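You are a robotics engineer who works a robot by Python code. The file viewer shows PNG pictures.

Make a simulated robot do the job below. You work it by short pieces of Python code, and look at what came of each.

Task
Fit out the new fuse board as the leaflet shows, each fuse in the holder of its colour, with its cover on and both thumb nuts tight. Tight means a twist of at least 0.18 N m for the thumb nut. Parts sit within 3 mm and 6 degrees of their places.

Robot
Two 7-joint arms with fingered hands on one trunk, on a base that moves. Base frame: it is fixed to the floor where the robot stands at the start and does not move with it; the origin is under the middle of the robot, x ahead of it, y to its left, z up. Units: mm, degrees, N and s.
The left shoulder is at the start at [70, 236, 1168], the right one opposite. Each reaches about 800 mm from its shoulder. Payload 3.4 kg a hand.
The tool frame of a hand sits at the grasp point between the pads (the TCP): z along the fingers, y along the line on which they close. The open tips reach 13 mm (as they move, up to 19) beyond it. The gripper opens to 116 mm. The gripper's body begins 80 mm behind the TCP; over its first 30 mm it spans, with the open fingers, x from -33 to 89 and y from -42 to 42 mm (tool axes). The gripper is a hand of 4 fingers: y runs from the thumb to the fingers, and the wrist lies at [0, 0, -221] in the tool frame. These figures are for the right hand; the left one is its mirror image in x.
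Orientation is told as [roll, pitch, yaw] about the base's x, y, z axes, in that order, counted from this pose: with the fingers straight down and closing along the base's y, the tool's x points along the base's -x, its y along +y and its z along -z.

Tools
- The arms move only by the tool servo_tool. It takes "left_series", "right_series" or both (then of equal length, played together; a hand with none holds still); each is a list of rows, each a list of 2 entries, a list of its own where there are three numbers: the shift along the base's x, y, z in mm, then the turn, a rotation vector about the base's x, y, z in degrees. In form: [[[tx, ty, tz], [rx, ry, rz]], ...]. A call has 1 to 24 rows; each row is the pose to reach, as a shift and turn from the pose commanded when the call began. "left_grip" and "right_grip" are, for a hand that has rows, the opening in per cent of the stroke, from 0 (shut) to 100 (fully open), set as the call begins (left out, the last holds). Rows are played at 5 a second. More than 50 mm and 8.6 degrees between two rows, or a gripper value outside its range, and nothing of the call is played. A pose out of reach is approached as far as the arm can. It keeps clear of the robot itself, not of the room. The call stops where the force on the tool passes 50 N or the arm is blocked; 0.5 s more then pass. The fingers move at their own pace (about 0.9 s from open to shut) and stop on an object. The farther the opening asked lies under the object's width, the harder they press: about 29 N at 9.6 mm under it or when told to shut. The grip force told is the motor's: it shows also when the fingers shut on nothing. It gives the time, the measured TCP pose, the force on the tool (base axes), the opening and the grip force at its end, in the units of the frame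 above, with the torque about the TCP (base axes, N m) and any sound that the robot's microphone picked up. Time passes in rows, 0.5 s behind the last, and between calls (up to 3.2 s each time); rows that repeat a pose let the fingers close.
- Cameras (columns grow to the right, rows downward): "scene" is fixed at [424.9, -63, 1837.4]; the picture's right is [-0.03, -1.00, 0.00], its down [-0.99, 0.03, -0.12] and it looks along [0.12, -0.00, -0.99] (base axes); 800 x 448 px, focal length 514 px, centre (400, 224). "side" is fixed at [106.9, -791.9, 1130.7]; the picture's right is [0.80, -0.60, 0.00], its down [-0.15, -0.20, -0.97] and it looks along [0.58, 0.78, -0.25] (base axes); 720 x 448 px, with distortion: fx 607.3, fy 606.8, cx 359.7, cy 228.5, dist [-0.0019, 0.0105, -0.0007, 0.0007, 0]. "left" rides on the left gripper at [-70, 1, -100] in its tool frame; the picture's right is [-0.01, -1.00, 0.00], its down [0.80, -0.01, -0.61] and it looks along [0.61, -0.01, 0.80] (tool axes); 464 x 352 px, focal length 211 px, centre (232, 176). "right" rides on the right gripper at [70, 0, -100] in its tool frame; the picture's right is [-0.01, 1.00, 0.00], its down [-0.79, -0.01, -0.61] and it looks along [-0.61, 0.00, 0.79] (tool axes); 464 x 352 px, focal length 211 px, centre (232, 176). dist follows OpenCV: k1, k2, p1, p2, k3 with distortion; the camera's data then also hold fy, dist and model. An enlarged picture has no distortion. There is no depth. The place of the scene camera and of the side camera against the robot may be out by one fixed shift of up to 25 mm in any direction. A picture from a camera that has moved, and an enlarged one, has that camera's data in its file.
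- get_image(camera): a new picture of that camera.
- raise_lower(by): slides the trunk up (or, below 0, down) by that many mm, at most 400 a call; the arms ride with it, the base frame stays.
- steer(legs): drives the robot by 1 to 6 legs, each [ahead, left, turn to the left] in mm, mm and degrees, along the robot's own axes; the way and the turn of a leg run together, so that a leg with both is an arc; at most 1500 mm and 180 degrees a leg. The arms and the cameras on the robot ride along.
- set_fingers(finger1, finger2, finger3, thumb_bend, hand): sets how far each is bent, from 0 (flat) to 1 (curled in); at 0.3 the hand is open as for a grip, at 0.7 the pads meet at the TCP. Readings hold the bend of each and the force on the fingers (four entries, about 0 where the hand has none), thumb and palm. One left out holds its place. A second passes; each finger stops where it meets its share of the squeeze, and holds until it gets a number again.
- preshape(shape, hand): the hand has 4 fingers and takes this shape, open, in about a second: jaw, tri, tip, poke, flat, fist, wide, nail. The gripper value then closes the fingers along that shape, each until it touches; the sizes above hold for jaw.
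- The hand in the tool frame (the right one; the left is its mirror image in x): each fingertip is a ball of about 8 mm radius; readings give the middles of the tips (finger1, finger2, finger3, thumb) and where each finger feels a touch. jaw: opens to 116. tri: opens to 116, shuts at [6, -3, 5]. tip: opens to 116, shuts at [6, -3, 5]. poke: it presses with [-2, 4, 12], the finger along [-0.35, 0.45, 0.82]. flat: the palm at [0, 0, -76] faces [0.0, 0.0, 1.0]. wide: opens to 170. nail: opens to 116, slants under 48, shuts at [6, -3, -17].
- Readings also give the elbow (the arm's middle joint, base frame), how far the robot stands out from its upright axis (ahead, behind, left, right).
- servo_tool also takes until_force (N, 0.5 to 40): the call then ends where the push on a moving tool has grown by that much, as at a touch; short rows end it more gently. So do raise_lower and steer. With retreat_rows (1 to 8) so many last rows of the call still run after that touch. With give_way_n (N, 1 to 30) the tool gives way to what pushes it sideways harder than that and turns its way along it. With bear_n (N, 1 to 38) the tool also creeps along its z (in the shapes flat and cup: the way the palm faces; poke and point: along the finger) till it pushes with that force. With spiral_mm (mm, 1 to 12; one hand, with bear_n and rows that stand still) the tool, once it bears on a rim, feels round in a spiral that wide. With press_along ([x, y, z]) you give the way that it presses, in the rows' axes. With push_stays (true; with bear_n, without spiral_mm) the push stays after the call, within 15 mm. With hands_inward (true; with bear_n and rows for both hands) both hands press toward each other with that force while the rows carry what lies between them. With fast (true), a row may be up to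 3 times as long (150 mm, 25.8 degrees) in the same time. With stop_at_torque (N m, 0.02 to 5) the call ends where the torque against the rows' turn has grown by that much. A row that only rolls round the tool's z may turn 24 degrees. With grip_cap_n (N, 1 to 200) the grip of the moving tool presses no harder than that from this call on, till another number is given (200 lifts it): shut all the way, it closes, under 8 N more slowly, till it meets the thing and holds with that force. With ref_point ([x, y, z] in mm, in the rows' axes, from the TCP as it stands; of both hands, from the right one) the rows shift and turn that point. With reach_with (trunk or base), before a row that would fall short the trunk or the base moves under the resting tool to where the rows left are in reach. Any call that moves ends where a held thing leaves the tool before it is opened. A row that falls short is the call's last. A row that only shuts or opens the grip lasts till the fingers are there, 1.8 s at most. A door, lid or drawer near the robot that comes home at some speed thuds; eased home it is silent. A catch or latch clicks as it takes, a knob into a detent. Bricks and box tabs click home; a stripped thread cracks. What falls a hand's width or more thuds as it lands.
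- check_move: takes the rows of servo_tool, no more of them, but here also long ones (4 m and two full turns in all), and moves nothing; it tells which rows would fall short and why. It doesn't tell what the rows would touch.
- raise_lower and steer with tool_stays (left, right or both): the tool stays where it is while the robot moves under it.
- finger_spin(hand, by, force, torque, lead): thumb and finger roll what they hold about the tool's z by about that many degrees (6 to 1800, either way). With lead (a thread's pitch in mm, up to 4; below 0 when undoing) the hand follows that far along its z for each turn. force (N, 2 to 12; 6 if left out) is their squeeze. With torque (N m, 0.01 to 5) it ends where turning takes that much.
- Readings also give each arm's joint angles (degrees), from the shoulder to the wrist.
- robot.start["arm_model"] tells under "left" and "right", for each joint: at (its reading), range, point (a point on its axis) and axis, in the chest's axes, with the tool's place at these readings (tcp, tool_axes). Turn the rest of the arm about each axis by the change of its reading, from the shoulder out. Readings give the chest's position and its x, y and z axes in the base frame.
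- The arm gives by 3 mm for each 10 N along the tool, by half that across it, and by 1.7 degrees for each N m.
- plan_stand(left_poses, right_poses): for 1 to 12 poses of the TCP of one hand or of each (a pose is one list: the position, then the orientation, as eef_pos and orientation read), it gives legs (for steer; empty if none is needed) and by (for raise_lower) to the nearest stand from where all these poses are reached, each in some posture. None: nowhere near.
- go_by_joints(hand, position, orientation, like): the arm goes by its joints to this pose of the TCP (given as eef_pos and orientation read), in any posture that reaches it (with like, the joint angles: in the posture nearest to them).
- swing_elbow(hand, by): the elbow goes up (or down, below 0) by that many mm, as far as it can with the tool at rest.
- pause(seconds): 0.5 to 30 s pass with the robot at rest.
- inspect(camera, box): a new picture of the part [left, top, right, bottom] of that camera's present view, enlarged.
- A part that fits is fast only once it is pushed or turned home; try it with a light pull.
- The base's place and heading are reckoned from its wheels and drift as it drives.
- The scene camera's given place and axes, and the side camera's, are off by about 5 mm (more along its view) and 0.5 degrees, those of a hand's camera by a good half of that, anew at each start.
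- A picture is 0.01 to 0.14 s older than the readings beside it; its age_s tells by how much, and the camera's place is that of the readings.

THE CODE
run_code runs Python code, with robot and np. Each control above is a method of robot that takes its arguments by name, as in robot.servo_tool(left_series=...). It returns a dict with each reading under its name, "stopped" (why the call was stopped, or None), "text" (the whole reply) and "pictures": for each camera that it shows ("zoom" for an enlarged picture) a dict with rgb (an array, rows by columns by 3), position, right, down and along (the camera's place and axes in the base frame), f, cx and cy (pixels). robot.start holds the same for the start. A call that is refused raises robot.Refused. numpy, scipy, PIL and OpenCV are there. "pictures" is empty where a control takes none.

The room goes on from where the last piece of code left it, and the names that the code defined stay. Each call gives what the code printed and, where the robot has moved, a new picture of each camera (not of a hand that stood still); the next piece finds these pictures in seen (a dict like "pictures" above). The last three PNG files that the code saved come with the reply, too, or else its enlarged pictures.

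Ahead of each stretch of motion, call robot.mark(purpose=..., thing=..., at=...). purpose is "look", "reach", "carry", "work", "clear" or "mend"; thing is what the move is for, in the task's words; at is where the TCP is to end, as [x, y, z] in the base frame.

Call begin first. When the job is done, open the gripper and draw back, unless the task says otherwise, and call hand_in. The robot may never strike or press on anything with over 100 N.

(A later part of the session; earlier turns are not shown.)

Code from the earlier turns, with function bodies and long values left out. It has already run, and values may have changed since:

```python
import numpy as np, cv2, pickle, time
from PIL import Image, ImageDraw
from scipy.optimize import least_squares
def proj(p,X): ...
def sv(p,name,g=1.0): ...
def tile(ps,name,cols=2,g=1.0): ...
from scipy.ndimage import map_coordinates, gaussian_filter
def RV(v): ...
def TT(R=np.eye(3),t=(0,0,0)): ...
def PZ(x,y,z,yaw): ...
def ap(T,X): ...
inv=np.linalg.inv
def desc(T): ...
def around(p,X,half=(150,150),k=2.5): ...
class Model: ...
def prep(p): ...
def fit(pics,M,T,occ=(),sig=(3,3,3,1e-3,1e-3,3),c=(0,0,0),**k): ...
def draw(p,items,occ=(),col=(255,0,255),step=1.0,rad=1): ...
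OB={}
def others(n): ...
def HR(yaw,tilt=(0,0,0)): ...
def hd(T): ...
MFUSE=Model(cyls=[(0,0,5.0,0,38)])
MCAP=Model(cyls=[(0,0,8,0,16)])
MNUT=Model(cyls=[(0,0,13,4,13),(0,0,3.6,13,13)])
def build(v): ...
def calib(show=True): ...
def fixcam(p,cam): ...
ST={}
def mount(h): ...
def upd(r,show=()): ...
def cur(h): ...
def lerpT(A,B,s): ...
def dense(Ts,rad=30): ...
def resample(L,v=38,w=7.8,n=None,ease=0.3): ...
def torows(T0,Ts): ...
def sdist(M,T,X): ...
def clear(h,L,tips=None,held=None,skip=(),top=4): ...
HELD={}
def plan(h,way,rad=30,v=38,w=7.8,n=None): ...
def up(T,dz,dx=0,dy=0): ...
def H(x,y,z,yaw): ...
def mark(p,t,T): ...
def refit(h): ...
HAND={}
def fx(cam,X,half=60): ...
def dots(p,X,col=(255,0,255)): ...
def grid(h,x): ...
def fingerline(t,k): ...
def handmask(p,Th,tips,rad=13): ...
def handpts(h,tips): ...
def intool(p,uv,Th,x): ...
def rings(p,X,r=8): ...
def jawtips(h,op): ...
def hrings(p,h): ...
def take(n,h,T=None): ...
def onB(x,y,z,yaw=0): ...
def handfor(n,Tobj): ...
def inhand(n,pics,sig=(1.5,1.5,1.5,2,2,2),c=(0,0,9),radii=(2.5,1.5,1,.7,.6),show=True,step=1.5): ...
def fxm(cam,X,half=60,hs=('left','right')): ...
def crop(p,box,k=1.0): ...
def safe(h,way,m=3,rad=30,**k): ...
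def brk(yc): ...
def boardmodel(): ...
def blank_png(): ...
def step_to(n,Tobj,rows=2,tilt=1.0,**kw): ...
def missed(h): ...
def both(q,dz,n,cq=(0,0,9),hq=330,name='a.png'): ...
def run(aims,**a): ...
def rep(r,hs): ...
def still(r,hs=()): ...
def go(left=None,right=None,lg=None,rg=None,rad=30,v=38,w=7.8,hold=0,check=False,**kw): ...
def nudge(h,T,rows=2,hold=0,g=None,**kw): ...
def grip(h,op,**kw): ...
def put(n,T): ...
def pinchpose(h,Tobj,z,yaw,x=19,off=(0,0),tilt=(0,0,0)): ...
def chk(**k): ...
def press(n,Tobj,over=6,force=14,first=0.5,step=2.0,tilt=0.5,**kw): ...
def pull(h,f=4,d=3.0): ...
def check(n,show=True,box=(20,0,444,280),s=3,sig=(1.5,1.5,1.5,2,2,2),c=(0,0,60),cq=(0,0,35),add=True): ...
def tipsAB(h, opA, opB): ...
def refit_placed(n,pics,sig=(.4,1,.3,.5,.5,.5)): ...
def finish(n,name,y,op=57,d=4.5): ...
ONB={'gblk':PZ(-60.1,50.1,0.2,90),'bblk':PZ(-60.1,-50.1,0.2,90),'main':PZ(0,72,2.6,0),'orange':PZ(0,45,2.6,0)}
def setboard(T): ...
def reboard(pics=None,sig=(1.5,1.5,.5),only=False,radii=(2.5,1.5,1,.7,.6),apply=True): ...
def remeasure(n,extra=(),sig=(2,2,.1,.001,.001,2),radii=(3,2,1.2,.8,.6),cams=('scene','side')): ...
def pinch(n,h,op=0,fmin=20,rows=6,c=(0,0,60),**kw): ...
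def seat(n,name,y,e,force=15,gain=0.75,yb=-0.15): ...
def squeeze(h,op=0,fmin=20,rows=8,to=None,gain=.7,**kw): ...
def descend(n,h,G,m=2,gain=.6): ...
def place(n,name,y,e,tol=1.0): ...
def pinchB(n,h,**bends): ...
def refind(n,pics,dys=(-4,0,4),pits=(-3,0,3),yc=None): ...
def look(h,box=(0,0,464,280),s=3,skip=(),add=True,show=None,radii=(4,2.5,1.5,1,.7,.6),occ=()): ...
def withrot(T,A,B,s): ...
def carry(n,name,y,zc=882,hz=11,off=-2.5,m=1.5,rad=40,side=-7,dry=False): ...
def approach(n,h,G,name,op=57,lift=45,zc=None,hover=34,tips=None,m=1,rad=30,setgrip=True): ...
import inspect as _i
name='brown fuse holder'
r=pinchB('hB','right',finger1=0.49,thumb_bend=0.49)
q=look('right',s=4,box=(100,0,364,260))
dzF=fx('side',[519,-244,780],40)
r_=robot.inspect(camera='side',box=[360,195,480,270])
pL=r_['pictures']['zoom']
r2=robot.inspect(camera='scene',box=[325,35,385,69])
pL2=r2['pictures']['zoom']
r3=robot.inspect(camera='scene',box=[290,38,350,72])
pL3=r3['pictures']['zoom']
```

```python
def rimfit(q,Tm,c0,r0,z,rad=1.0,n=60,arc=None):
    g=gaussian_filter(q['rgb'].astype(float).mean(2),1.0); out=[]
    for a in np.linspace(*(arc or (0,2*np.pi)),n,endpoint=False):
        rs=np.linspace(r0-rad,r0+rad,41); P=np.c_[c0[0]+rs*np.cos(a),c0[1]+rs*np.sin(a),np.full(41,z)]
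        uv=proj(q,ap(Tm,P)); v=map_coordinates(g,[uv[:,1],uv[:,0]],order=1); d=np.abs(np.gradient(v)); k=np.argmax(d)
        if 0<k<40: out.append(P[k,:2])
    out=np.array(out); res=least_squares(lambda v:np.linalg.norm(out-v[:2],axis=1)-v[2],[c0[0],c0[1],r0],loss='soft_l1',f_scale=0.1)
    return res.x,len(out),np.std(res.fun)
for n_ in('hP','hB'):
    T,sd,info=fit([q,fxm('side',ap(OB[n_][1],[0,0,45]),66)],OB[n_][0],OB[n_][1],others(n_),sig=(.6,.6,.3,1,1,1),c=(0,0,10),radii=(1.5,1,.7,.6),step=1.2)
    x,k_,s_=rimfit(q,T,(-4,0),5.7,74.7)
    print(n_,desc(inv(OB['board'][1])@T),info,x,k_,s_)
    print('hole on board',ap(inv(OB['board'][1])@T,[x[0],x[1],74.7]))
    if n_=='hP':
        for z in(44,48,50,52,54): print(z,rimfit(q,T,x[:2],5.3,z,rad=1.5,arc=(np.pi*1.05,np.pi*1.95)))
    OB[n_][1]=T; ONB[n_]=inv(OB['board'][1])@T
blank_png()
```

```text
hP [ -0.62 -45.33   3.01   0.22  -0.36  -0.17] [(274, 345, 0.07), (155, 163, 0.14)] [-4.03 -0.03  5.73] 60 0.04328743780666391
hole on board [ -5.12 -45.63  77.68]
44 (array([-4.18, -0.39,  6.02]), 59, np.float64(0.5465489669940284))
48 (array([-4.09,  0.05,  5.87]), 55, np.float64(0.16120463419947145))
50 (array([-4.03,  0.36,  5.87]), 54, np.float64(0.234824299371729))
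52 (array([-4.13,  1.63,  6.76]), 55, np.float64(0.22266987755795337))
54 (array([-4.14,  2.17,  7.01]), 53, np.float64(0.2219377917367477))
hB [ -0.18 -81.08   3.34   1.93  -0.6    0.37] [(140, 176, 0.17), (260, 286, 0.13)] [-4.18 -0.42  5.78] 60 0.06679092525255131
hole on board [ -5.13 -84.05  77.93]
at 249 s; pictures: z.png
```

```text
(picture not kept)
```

```python
MFUSE=Model([],[],[(0,0,5.1,28.5,38),(0,0,4.9,12,28.5)]) if False else MFUSE
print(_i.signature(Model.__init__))
for n_ in('fuseP','fuseB'):
    X=ap(OB[n_][1],[0,0,25]); pics=[fxm('scene',X,40),fxm('side',X,40)]
    for p in pics: prep(p)
    T,sd,info=fit(pics,MFUSE,OB[n_][1],[],sig=(2,2,.3,2,2,.001),c=(0,0,20),radii=(2.5,1.5,1,.7,.6),step=1.0)
    print(n_,desc(T),sd,info)
tile([draw(pics[0],[(MFUSE,T)],step=1),draw(pics[1],[(MFUSE,T)],step=1)],'a.png',g=.8)
def tilted(yaw,a,h='right'):
    # hand turned about its closing line so that the camera-side pair is the lower one
    s=1 if h=='right' else -1
    return HR(yaw)@RV([0,-s*a,0])
def ppose(h,X,yaw,a=0):
    R=tilted(yaw,a,h); sx=1 if h=='right' else -1
    return TT(R,np.asarray(X,float)-R@[sx*19,0,4.7])
G=ppose('right',ap(OB['fuseP'][1],[0,0,34]),275,8)
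print(ap(G,jawtips('right',10)))
T0=cur('right'); print(hd(T0))
for op in(16,22,28):
    print(op,clear('right',[T0,up(T0,10),up(T0,20)],tips=jawtips('right',op),skip=['hB','blank','hP']))
for yaw in(245,260,275,290):
    G=ppose('right',ap(OB['fuseP'][1],[0,0,34]),yaw,8)
    way=[up(T0,42),up(G,T0[2,3]+42-G[2,3]),up(G,25),G]
    print(yaw,go(right=way,check=True),clear('right',[up(G,20),up(G,10),G],tips=jawtips('right',24),skip=['fuseP']),clear('right',[G],tips=tipsAB('right',10,0),skip=['fuseP']))
```

```text
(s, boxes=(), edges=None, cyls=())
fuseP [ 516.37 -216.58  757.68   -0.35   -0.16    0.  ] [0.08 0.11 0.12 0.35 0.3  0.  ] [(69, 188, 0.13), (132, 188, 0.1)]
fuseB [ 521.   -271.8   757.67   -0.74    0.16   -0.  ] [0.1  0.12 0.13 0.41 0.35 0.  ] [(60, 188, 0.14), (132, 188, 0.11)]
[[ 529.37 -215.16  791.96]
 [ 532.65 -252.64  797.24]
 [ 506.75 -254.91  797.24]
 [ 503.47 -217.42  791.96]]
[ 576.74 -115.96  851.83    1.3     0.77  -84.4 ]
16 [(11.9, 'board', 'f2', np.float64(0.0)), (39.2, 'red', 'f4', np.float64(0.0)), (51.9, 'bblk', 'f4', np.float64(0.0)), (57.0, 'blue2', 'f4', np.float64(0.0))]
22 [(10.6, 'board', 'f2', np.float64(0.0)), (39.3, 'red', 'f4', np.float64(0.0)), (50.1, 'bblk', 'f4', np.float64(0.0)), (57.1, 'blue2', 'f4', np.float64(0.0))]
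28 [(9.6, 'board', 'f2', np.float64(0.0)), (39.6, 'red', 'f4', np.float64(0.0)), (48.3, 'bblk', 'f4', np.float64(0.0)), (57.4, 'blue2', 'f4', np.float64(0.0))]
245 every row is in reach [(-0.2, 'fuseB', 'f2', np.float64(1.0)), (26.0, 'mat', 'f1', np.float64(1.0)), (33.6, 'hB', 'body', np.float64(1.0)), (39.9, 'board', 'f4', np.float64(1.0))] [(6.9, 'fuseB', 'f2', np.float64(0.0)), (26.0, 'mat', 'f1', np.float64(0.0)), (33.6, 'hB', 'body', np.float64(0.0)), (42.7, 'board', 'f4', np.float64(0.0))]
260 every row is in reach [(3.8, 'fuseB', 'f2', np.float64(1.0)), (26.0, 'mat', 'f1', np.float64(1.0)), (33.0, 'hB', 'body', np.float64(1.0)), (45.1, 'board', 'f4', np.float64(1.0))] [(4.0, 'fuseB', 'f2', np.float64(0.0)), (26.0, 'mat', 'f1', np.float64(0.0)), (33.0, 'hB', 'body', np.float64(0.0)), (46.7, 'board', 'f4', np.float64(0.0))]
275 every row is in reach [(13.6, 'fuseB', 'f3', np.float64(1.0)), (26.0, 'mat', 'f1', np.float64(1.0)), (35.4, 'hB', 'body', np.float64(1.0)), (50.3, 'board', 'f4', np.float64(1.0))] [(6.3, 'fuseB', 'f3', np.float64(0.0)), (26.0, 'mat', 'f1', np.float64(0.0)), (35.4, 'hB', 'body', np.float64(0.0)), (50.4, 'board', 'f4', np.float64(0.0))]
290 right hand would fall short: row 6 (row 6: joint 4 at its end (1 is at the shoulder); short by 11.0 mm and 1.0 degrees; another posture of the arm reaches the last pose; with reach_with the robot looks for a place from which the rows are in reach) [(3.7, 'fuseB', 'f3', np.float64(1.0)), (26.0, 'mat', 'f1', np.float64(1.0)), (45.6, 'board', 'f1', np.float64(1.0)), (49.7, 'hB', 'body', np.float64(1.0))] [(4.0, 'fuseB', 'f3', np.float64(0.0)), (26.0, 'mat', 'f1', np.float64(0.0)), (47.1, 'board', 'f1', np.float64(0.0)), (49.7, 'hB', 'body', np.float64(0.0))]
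at 249 s; pictures: scene, side, a.png
```

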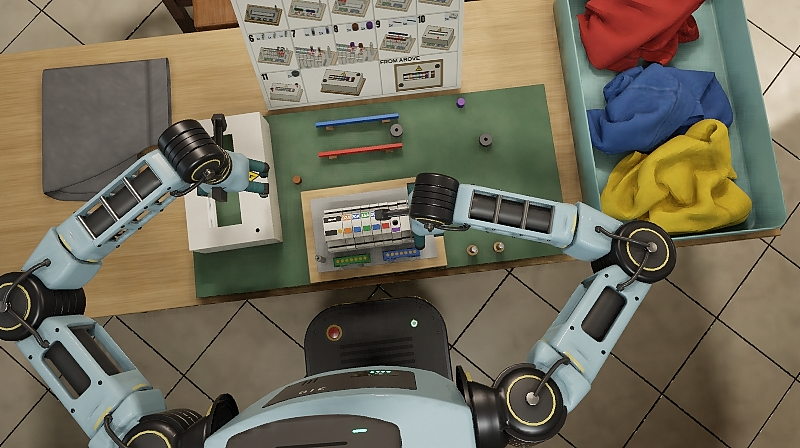

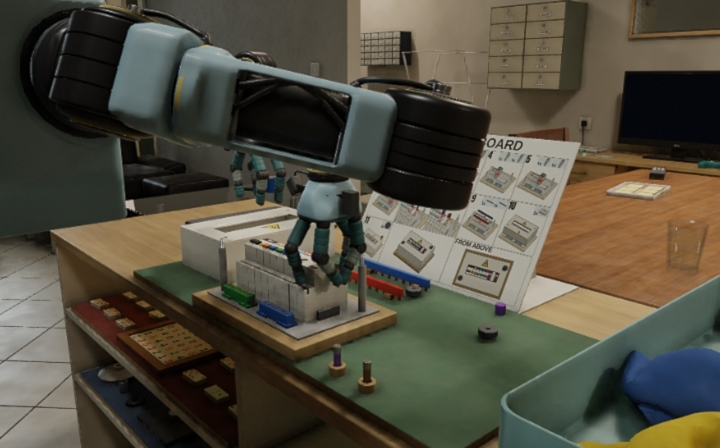

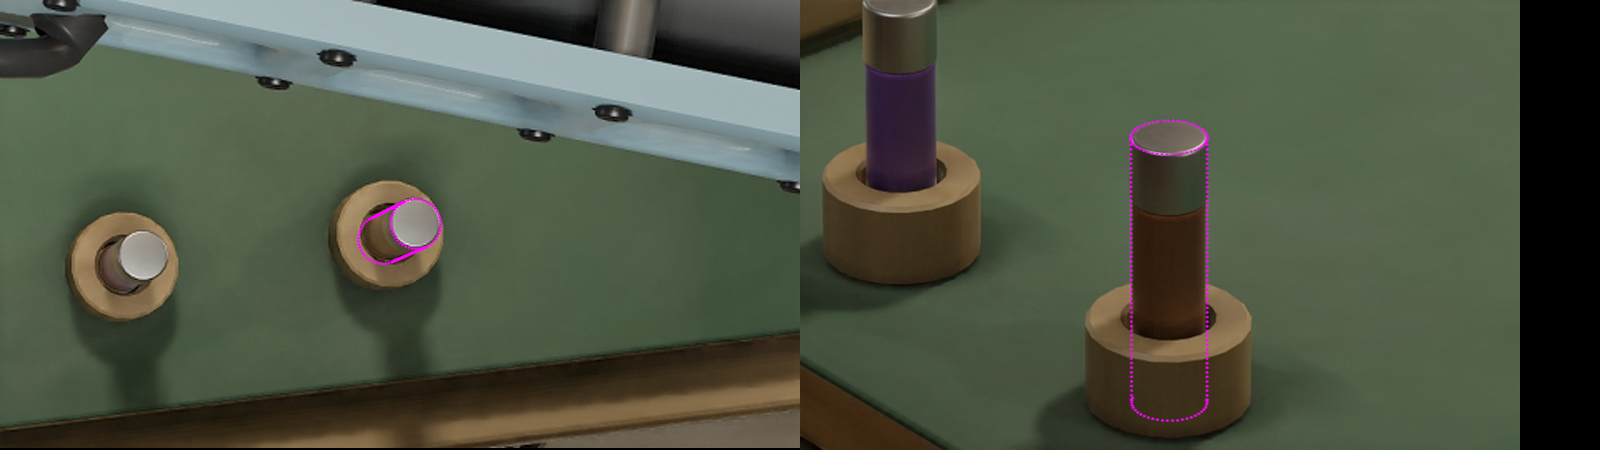

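```python
MF2=Model([],[],[(0,0,5.05,12,38)])
for n_ in('fuseP','fuseB'):
    X=ap(OB[n_][1],[0,0,25]); pics=[fxm('scene',X,40),fxm('side',X,40)]
    for p in pics: prep(p)
    T,sd,info=fit(pics,MF2,OB[n_][1],[],sig=(2,2,.2,1,1,.001),c=(0,0,20),radii=(2.5,1.5,1,.7,.6),step=1.0)
    OB[n_][1]=T; print(desc(T))
T0=cur('right')
mark('clear','brown fuse holder',up(T0,40))
safe('right',[up(T0,40)],m=1,skip=['hB'])
r=go(right=[up(T0,40)])
G=ppose('right',ap(OB['fuseP'][1],[0,0,34]),275,10)
T0=cur('right')
way=[withrot(up(G,T0[2,3]-G[2,3]-12,dy=25),T0,G,.8),up(G,40),up(G,16)]
safe('right',way,tips=jawtips('right',40),m=3,skip=['mat']); chk(right=way)
mark('reach','purple fuse',G)
r=go(right=way,rg=24)
q=look('right'); missed('right')
its=[tuple(v) for v in OB.values()]
sv(draw(around(q,ap(OB['fuseP'][1],[0,0,30]),(300,250),1.5),its,step=2),'a.png',.8)
```

```text
[ 516.31 -216.31  757.65    0.05   -0.05   -0.  ]
[ 521.08 -271.14  757.65    0.25    0.1     0.  ]
clear [(10.6, 'blank', 'f1', 0.25), (12.9, 'board', 'f1', 0.0), (24.7, 'hP', 'f1', 0.0), (41.4, 'bblk', 'f4', 0.0)]
right t 250.1 W [ 576.74 -115.96  891.83    1.3     0.77  -84.4 ] rd [ 577.35 -117.67  891.58] F [-1.0, 0.2, 0.2] M [-0.01, -0.01, 0.02] open 62.6 ff [0.1, 0.0, 0.1, 0.0, 0.1, 0.0] q [74.0, 53.0, -74.0, 128.0, -97.0, 97.0, -108.0]
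clear [(18.0, 'fuseP', 'f4', 1.0), (19.1, 'hB', 'f1', 0.04), (23.2, 'blank', 'f4', 0.0), (24.4, 'board', 'f2', 0.0)]
every row is in reach
right t 252.0 W [ 517.84 -234.17  815.57    0.    -10.    -85.  ] rd [ 518.08 -232.08  814.89] F [-0.2, -0.6, 0.5] M [0.01, 0.01, 0.02] open 23.9 ff [0.0, 0.1, 0.0, 0.1, 0.1, 0.0] q [62.0, 74.0, -83.0, 140.0, -114.0, 93.0, -114.0]
look right fit-pred [-0.86 -1.76  0.6 ] [-0.03  0.02  0.02] sd [0.58 0.73 0.87] (94, 124)
  miss [ 1.59  0.25 -1.66] [-0.13  0.35  0.24]
at 252 s; pictures: scene, right, side, a.png
```

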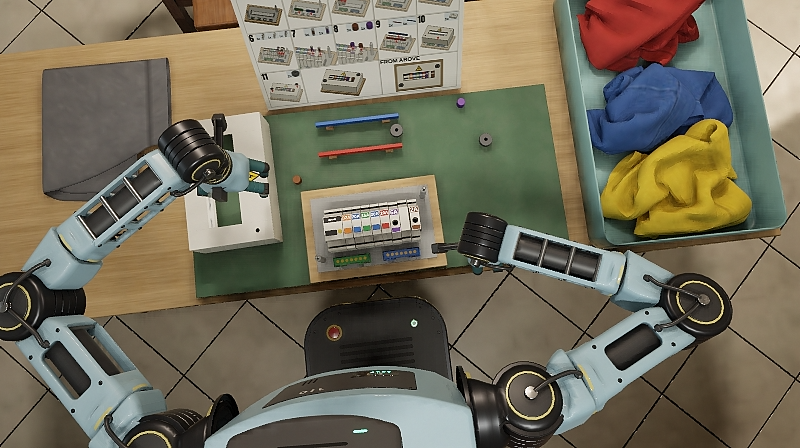

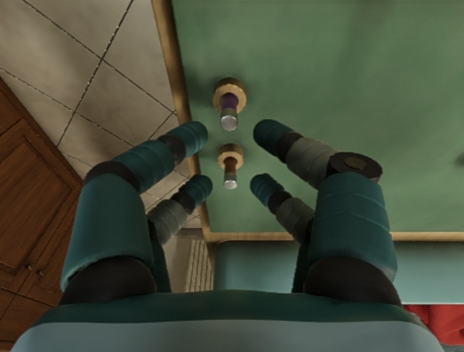

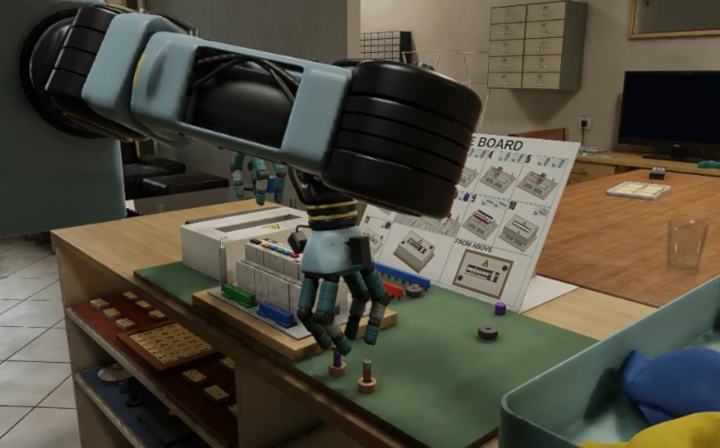

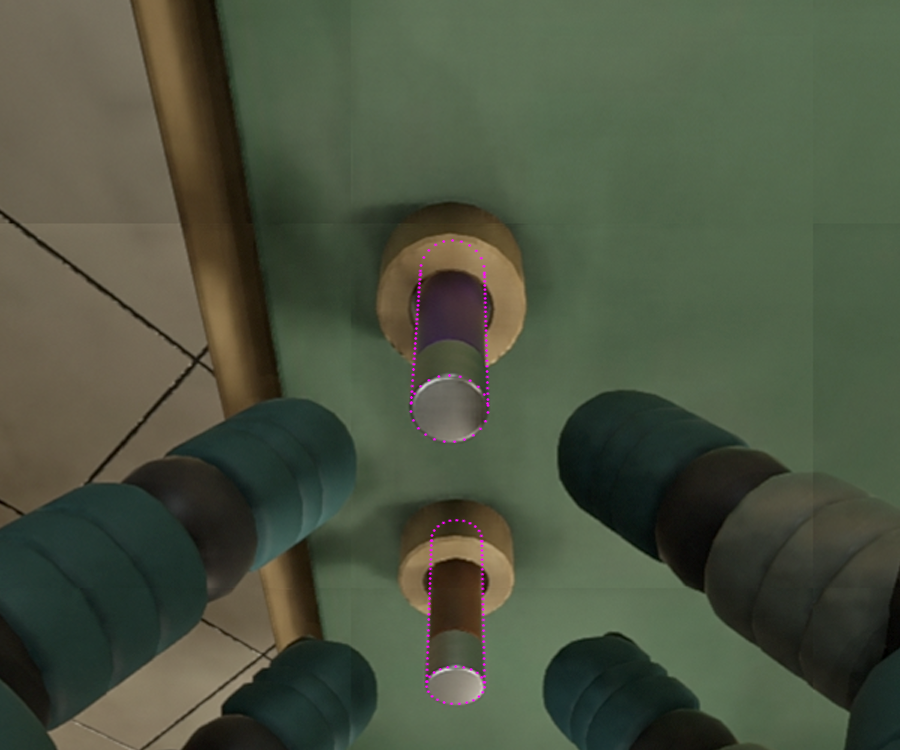

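```python
def balls(p,h,T=None,tips=None,col=(255,255,0),r=8.0):
    T=cur(h) if T is None else T; tips=ST[h+'_tips'] if tips is None else tips
    im=np.ascontiguousarray(p['rgb'] if isinstance(p,dict) else p).copy()
    for X in ap(T,tips):
        d=X-p['position']; D=np.linalg.norm(d); d/=D; a=np.cross(d,[0,0,1.]); a/=np.linalg.norm(a); b=np.cross(d,a)
        t=np.linspace(0,2*np.pi,40,endpoint=False)[:,None]
        for u,v in proj(p,X+r*(np.cos(t)*a+np.sin(t)*b)): cv2.circle(im,(int(round(u)),int(round(v))),1,col,-1)
    o=dict(p); o['rgb']=im; return o
def view2(h,X,q,half=45,hq=260,name='a.png',k=None):
    its=[(v[0],cur(HAND[k_])@HELD[k_]) if k_ in HELD else tuple(v) for k_,v in OB.items()]
    dz=fx('side',X,half); a=balls(around(q,X,(hq,hq),380/hq),h); b=balls(crop(dz,(0,0)+dz['rgb'].shape[1::-1],760/dz['rgb'].shape[0]),h)
    tile([draw(a,its,step=2),draw(b,its,step=2)],name,g=.8)
tp=descend('fuseP','right',G,m=0.5,gain=.7)
view2('right',ap(OB['fuseP'][1],[0,0,34]),ST['right_pic'],half=35)
```

```text
clear [(7.0, 'fuseP', 'f4', 0.57), (13.8, 'fuseB', 'f2', 1.0), (32.9, 'hB', 'body', 1.0), (48.5, 'blank', 'body', 1.0)]
right t 253.0 W [ 518.32 -234.1   799.07    0.    -10.    -85.  ] rd [ 517.48 -232.69  801.69] F [-1.3, 0.3, -0.4] M [0.01, 0.01, -0.01] open 23.9 ff [0.0, 0.0, 0.0, 0.0, 0.1, 0.0] q [60.0, 74.0, -84.0, 140.0, -117.0, 91.0, -113.0]
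look right fit-pred [-1.08 -0.58  0.  ] [-0.02  0.01  0.02] sd [0.54 0.67 0.89] (95, 124)
  miss [-0.52 -0.56  0.43] [-0.21 -0.09 -0.26]
[[ 19.39   1.18  33.94]
 [ 22.62 -36.64  40.4 ]
 [-17.99 -39.34  40.68]
 [-20.63  -3.87  33.93]]
at 253 s; pictures: scene, right, side
```

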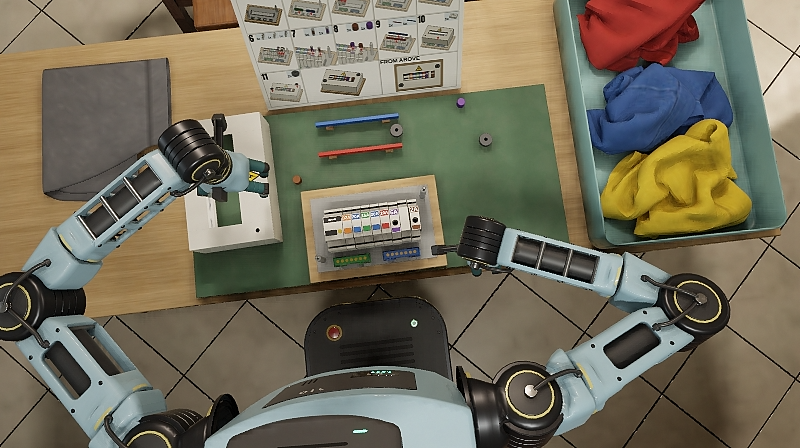

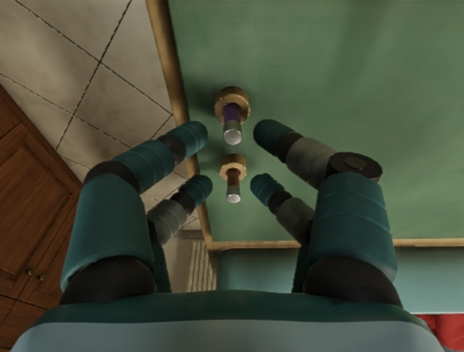

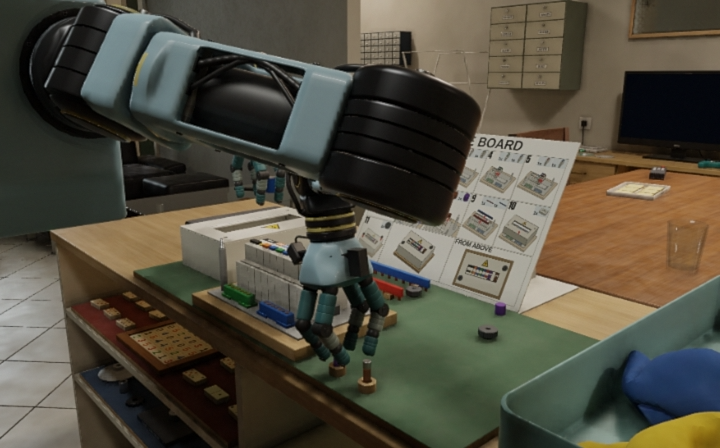

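```python
def view2(h,X,q,half=45,hq=260,name='a.png',k=None):
    its=[(v[0],cur(HAND[k_])@HELD[k_]) if k_ in HELD else tuple(v) for k_,v in OB.items()]
    dz=fx('side',X,half); a=balls(around(q,X,(hq,hq),360/hq),h); b=balls(crop(dz,(0,0)+dz['rgb'].shape[1::-1],1100/dz['rgb'].shape[1]),h)
    tile([draw(b,its,step=2),draw(a,its,step=2)],name,g=.8)
    im=Image.open(name); 
    if im.size[0]>1900: im.crop((0,0,1900,im.size[1])).save(name)
view2('right',ap(OB['fuseP'][1],[0,0,34]),ST['right_pic'],half=35)
```

```text
at 253 s; pictures: a.png
```

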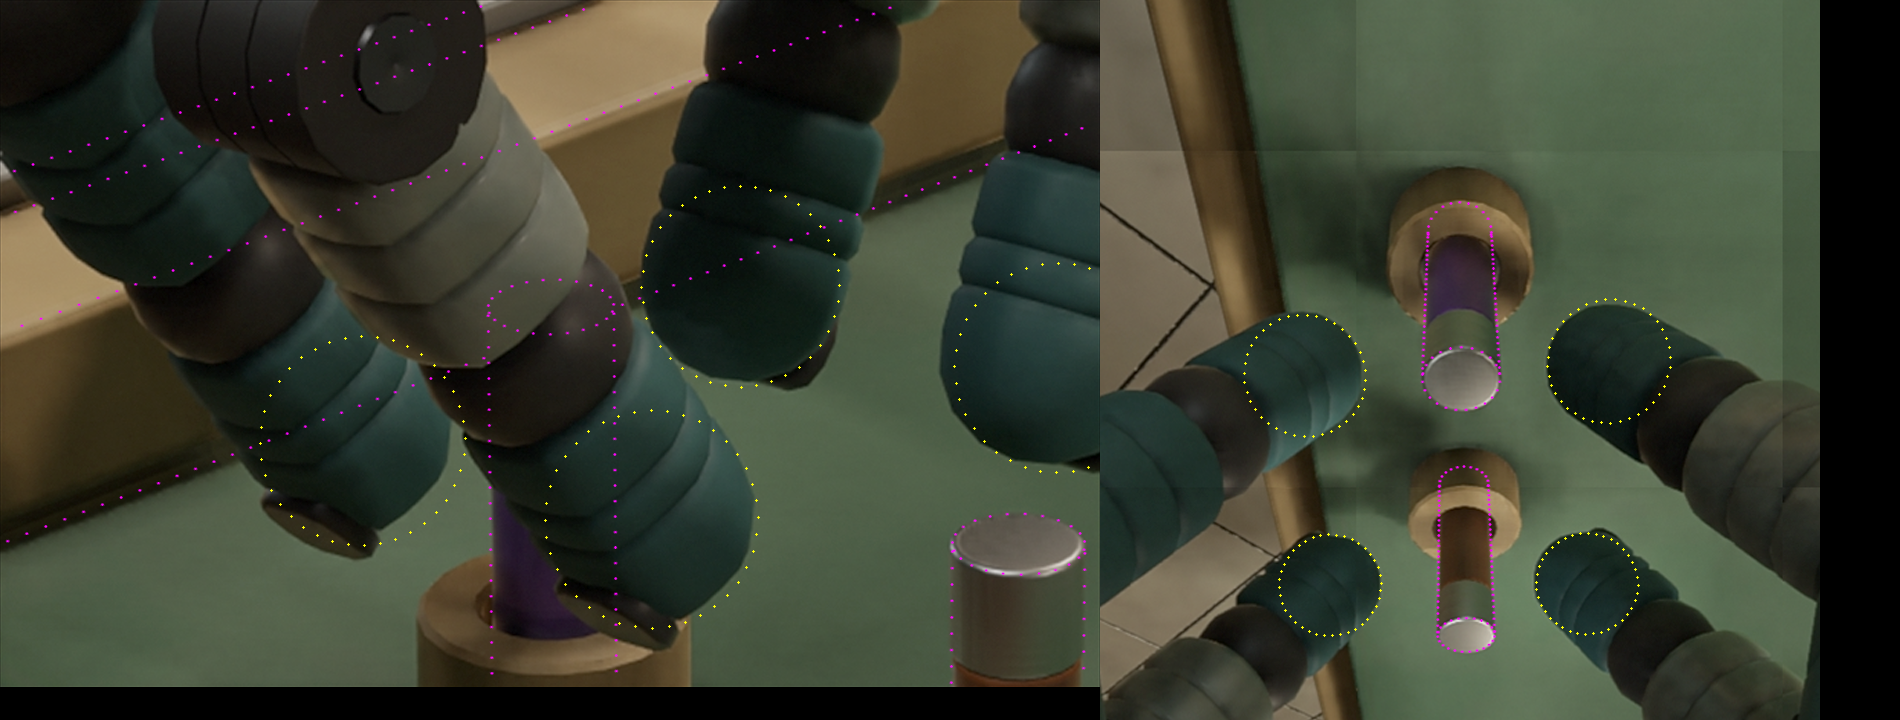

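```python
def pinchR(n,h,G,cap=15,rows=6,fmin=6,c=(0,0,34),gain=.7,sig=(1.5,1.5,.6,3,3,.001)):
    r=squeeze(h,0,fmin,rows,to=G,gain=gain,grip_cap_n=cap)
    q=look(h,skip=[n],add=False); take(n,h); dz=fxm('side',ap(OB[n][1],c),40)
    T=inhand(n,[q,dz],c=c,sig=sig,radii=(2.5,1.5,1,.7,.6),step=1.0); print('held',desc(HELD[n]),ap(HELD[n],c)); return q
q=pinchR('fuseP','right',G)
view2('right',ap(OB['fuseP'][1],[0,0,34]),q,half=35)
```

```text
right t 254.8 W [ 517.68 -234.34  799.7     0.02  -10.06  -85.08] rd [ 517.78 -232.89  801.39] F [-0.03, 0.08, 0.0] M [0.01, -0.01, 0.02] open 1.7 ff [14.4, 0.1, 0.1, 0.0, 14.4, 0.1] q [60.0, 74.0, -84.0, 140.0, -117.0, 91.0, -113.0]
[[18.2, 11.9, 5.1], [-18.9, 3.8, 4.1], [-18.7, -6.3, 3.4], [18.7, -8.4, 4.8]] [[20.1, 5.5, 4.1], None, None, [19.5, -3.8, 4.1]]
look right fit-pred [-0.43  2.29 -2.23] [ 0.09  0.01 -0.01] sd [0.95 0.98 2.93] (7, 27)
inhand fuseP moved [-0.48  0.64  0.14] [ 0.35 -1.74 -0.  ] sd [0.6  0.8  0.57 1.8  1.21 0.  ] [(34, 78, 0.24), (42, 67, 0.17)] 
  on board [ -70.47 -195.89  -23.55    0.4    -1.79   -5.71]
held [  23.44   -0.12   36.2  -169.54    0.84   94.94] [17.34 -1.14  2.77]
at 255 s; pictures: scene, right, side, a.png
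```

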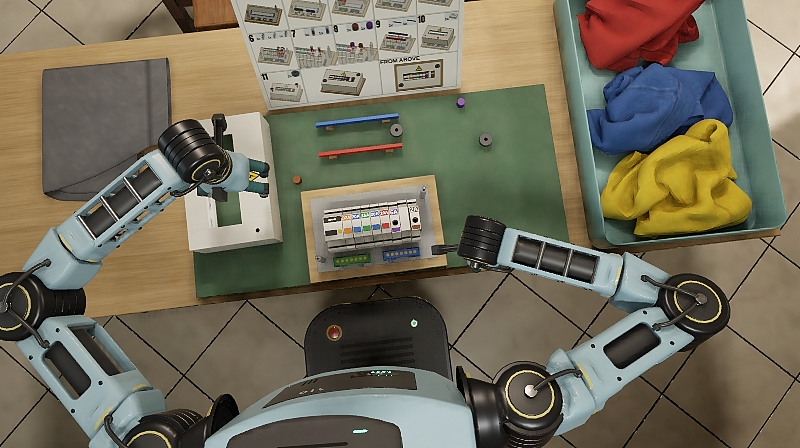

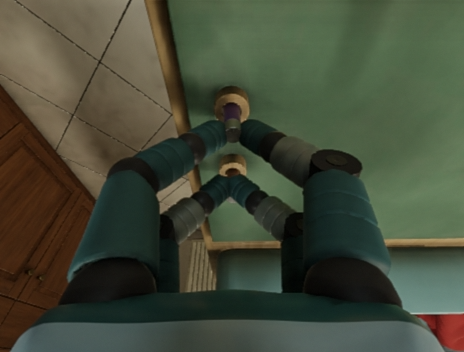

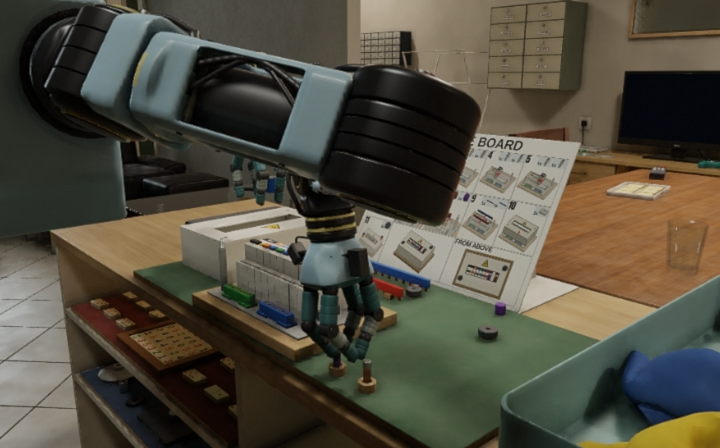

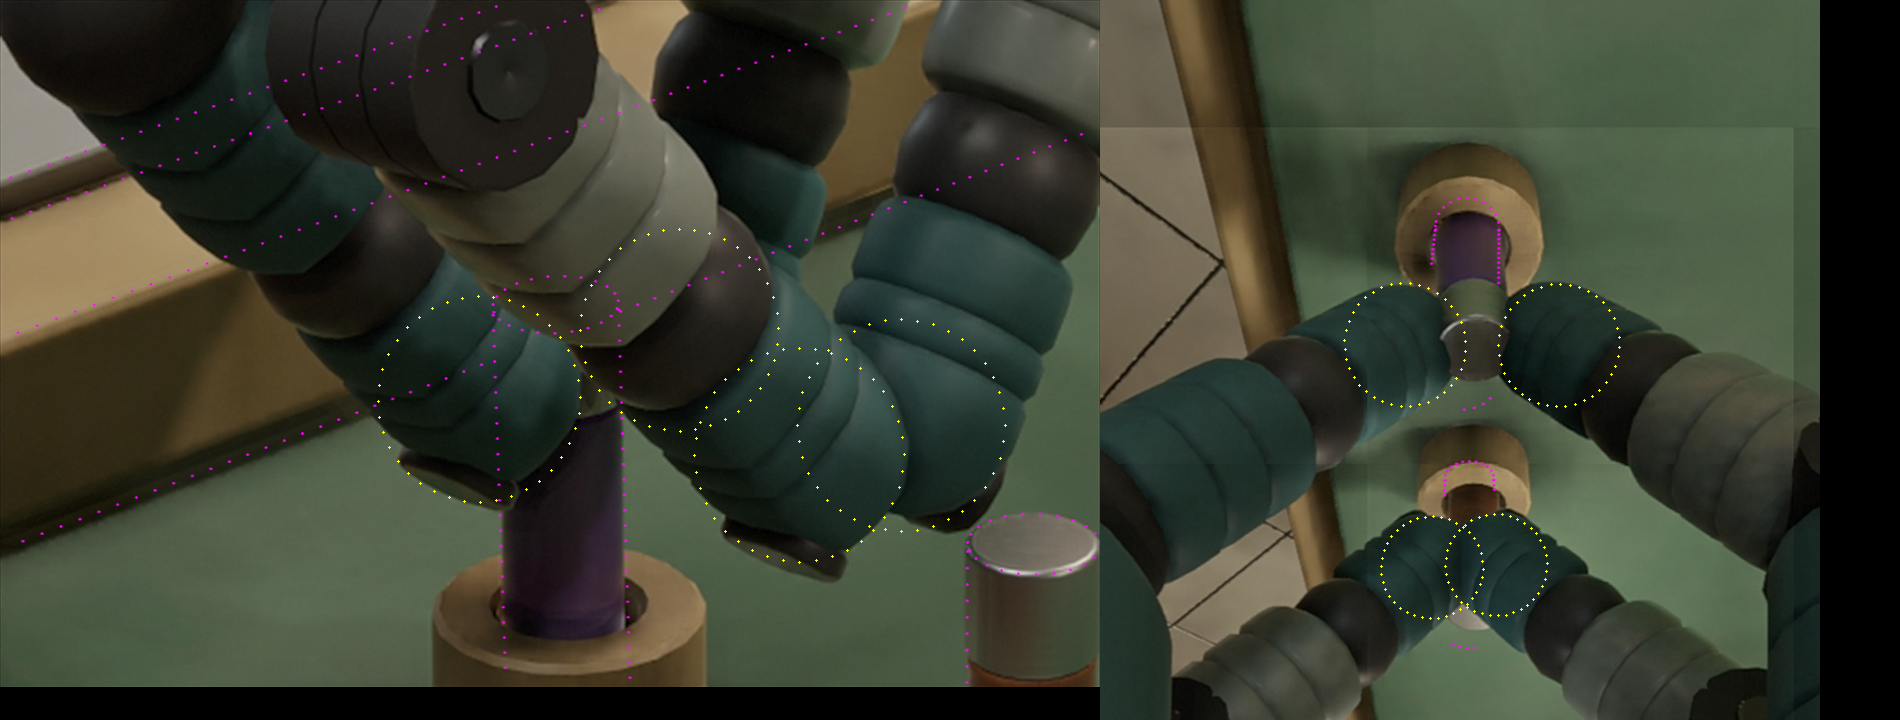

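```python
ST['right_fit']=ST['aim'] if False else TT(G[:3,:3],[517.6,-234.3,799.5])
HELD['fuseP']=inv(cur('right'))@PZ(516.6,-216.0,757.7,0); print(ap(HELD['fuseP'],[0,0,34]))
OB['fuseP'][0]=Model([],[],[(0,0,5.05,0,38)]); OB['fuseB'][0]=OB['fuseP'][0]
HOLE={'fuseP':ap(ONB['hP'],[-4.03,-0.03,74.7]),'fuseB':np.array([-5.1,-83.7,77.8])}
def upright(n,X,Rb=None):
    # pose of the held round thing: its foot at X (world), its axis along z, turned as little as may be
    Tn=cur(HAND[n])@HELD[n]; a=Tn[:3,2]; b=np.array([0,0,1.]) if Rb is None else Rb
    v=np.cross(a,b); s=np.linalg.norm(v); R=RV(v/s*np.degrees(np.arcsin(s))) if s>1e-9 else np.eye(3)
    return TT(R@Tn[:3,:3],X)
def overhole(n,dz,hole=None):
    X=ap(OB['board'][1],HOLE[hole or n]+[0,0,dz]); return handfor(n,upright(n,X))
T0=cur('right'); T1=overhole('fuseP',6)
way=[up(T0,32),up(T1,8,dx=-12,dy=-72),up(T1,10),T1]
safe('right',way[:],m=-20,skip=['mat'],rad=20)
L=plan('right',way,20)[1]; print(clear('right',L[len(L)//6:],skip=['mat']))
chk(right=way,rad=20)
```

```text
[19.39  0.6   4.5 ]
clear [(-4.9, 'fuseP', 'f4', 0.06), (5.5, 'fuseB', 'f2', 0.0), (31.6, 'hP', 'f1', 1.0), (32.6, 'blank', 'f1', 1.0)]
[(-0.4, 'fuseP', 'f4', np.float64(0.0)), (11.3, 'fuseB', 'f2', np.float64(0.0)), (31.6, 'hP', 'f1', np.float64(1.0)), (32.6, 'blank', 'f1', np.float64(1.0))]
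every row is in reach
at 255 s; pictures: scene, side
```

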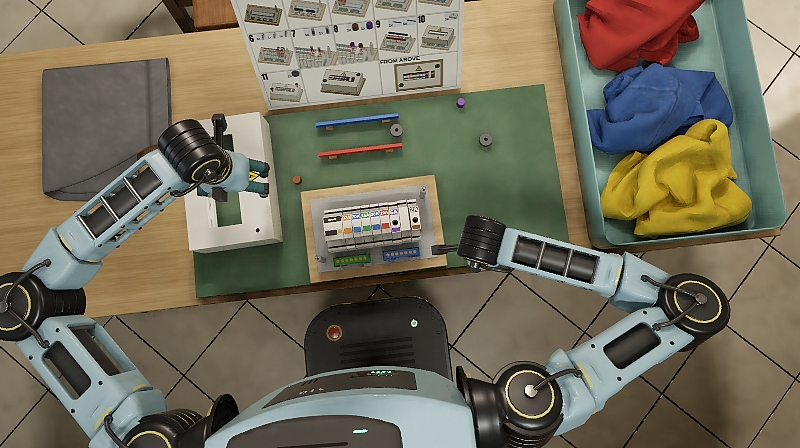

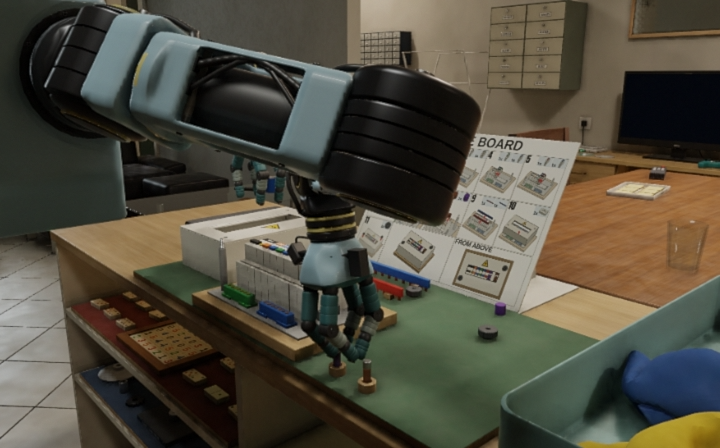

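```python
try: print(clear('right',L[len(L)//6:],held='fuseP',skip=['mat','fuseP']))
except Exception as ex: print('held?',ex)
def footline(n,L): return np.array([ap(inv(OB['board'][1])@T@HELD[n],[0,0,0]) for T in L])
print(np.round(footline('fuseP',L[::max(1,len(L)//14)])))
mark('carry','purple fuse',overhole('fuseP',-24))
r=go(right=way,rad=20,v=30)
def checkR(n,hole=None,half=36,show=True,sig=(2,2,1.5,4,4,.001),c=(0,0,34),box=(60,0,404,260),add=True,radii=(3.5,2.5,1.5,1,.7,.6),cq=(0,0,14)):
    h=HAND[n]; q=look(h,box=box,s=4,add=add); missed(h); X=ap(cur(h)@HELD[n],cq); dz=fxm('side',X,half)
    T=inhand(n,[q,dz],sig=sig,c=c,radii=radii,step=1.0)
    Tb=inv(OB['board'][1])@T; e=Tb[:3,3]-HOLE[hole or n]; ax=np.degrees(Tb[:2,2])
    print('foot-hole',e,'lean of top',ax)
    if show: view2(h,X,q,half=half,hq=330)
    else: blank_png()
    ST['q'],ST['dz']=q,dz
    return e,ax
e,ax=checkR('fuseP')
```

```text
[(6.0, 'hP', 'held', np.float64(1.0)), (7.7, 'blank', 'held', np.float64(1.0)), (7.9, 'red', 'held', np.float64(1.0)), (11.3, 'fuseB', 'f2', np.float64(0.0))]
[[ -71. -196.  -24.]
 [ -71. -196.  -19.]
 [ -71. -196.  -15.]
 [ -70. -196.   -2.]
 [ -63. -184.   22.]
 [ -51. -163.   43.]
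 [ -40. -143.   64.]
 [ -28. -122.   84.]
 [ -19.  -97.   92.]
 [ -14.  -80.   93.]
 [ -10.  -63.   93.]
 [  -6.  -49.   93.]
 [  -5.  -46.   87.]
 [  -5.  -46.   86.]
 [  -5.  -46.   84.]]
!! reading differs from aim [-2.92  0.99  2.85]
right t 258.3 W [567.48 -76.13 909.51  -0.03  -9.88 -84.93] rd [565.04 -76.76 909.67] F [0.1, -0.4, 0.1] M [0.01, -0.02, -0.04] open 1.6 ff [14.0, 0.0, 0.0, 0.1, 14.0, 0.0] q [90.0, 37.0, -89.0, 121.0, -90.0, 100.0, -96.0]
look right fit-pred [-0.81 -0.51  0.25] [ 0.04 -0.02 -0.03] sd [0.13 0.17 0.11] (795, 884)
  miss [-1.29  1.12  2.93] [0.15 0.02 0.04]
inhand fuseP moved [-0.54  2.37  0.67] [-0.27  0.87  0.  ] sd [0.23 0.48 0.15 0.99 0.49 0.  ] [(87, 91, 0.08), (99, 100, 0.14)] 
  on board [ -7.15 -41.97  87.34  -0.11   0.89  -5.67]
foot-hole [-2.02  3.66  9.65] lean of top [0.9  0.03]
at 258 s; pictures: scene, right, side, a.png
```

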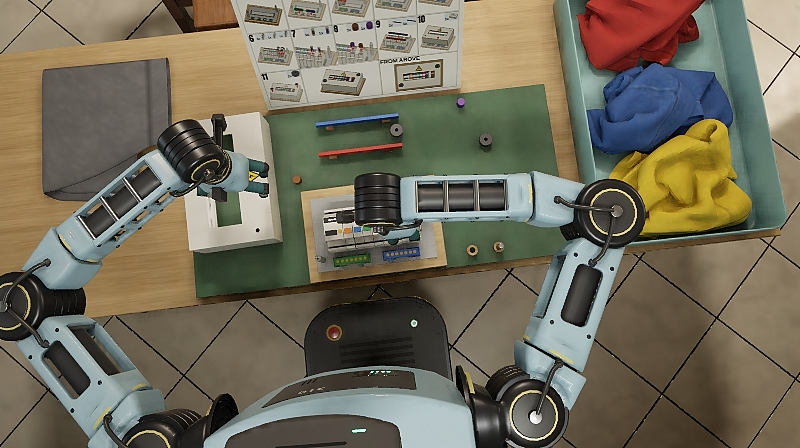

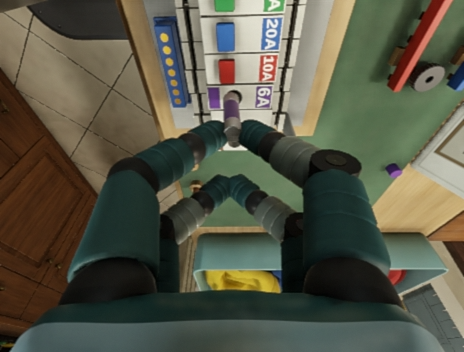

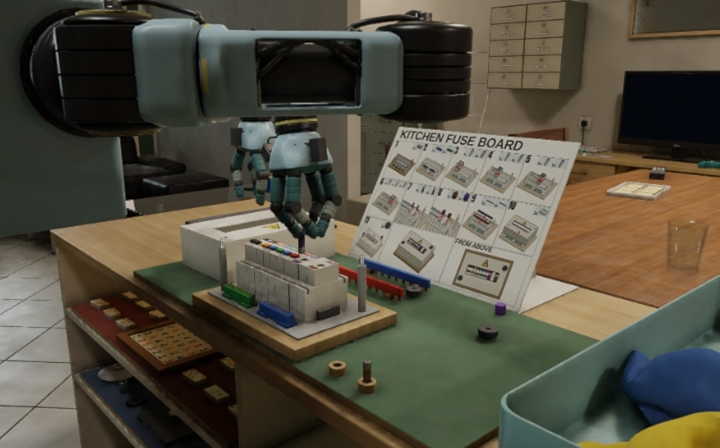

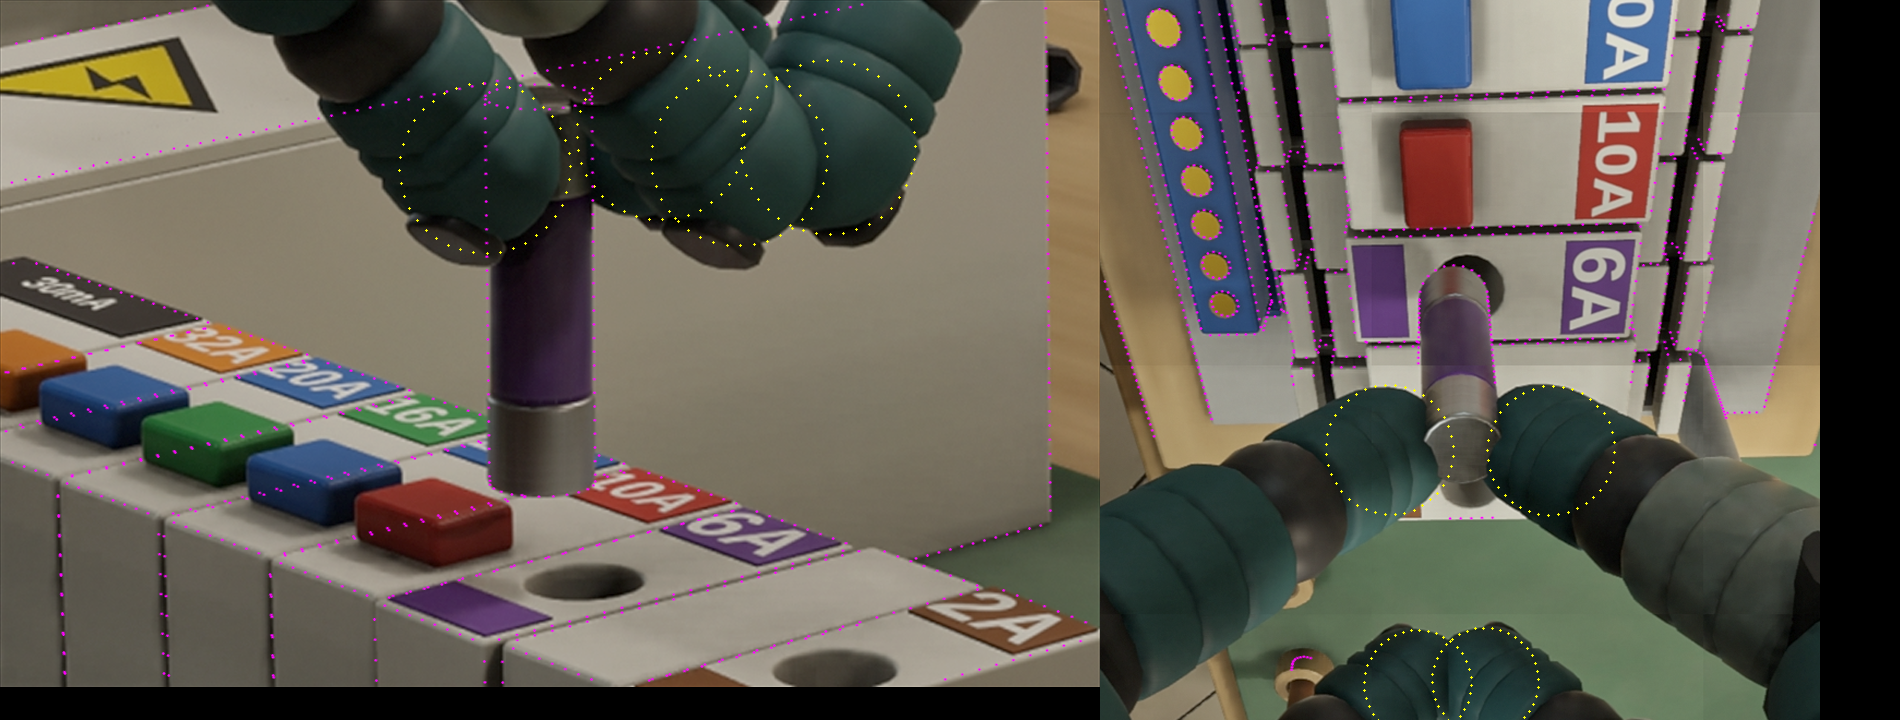

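```python
def overstep(n,dz,gain=0.8,rows=2,hole=None,level=True,miss=None,**kw):
    h=HAND[n]; Tn=cur(h)@HELD[n]; X=ap(OB['board'][1],HOLE[hole or n]+[0,0,dz])
    if miss is not None: X=X+miss*(1-gain)
    Tt=upright(n,X) if level else TT(Tn[:3,:3],X)
    return nudge(h,handfor(n,Tt),rows,**kw)
miss=cur('right')[:3,3]-ST['aim'][:3,3]
r=overstep('fuseP',2.5,gain=.7,miss=miss*[1,1,0],level=False)
e,ax=checkR('fuseP',sig=(1,1,1,2,2,.001))
```

```text
right t 259.4 W [568.66 -79.74 902.6   -0.01  -9.85 -84.96] rd [567.34 -80.07 904.07] F [0.7, -0.7, 0.2] M [-0.01, 0.0, -0.01] open 1.6 ff [13.9, 0.0, 0.1, 0.0, 14.1, 0.1] q [90.0, 37.0, -90.0, 121.0, -91.0, 100.0, -96.0]
look right fit-pred [-1.57 -1.11  0.27] [ 0.04 -0.1  -0.01] sd [0.13 0.16 0.1 ] (753, 842)
  miss [ 0.05 -0.33  0.79] [-0.01  0.03  0.  ]
inhand fuseP moved [ 0.03  0.17 -0.09] [-0.41  0.09  0.  ] sd [0.21 0.4  0.16 0.83 0.47 0.  ] [(86, 91, 0.09), (97, 100, 0.13)] 
  on board [ -5.51 -45.67  80.88  -0.54   1.01  -5.67]
foot-hole [-0.39 -0.04  3.2 ] lean of top [1.06 0.44]
at 259 s; pictures: scene, right, side, a.png
```

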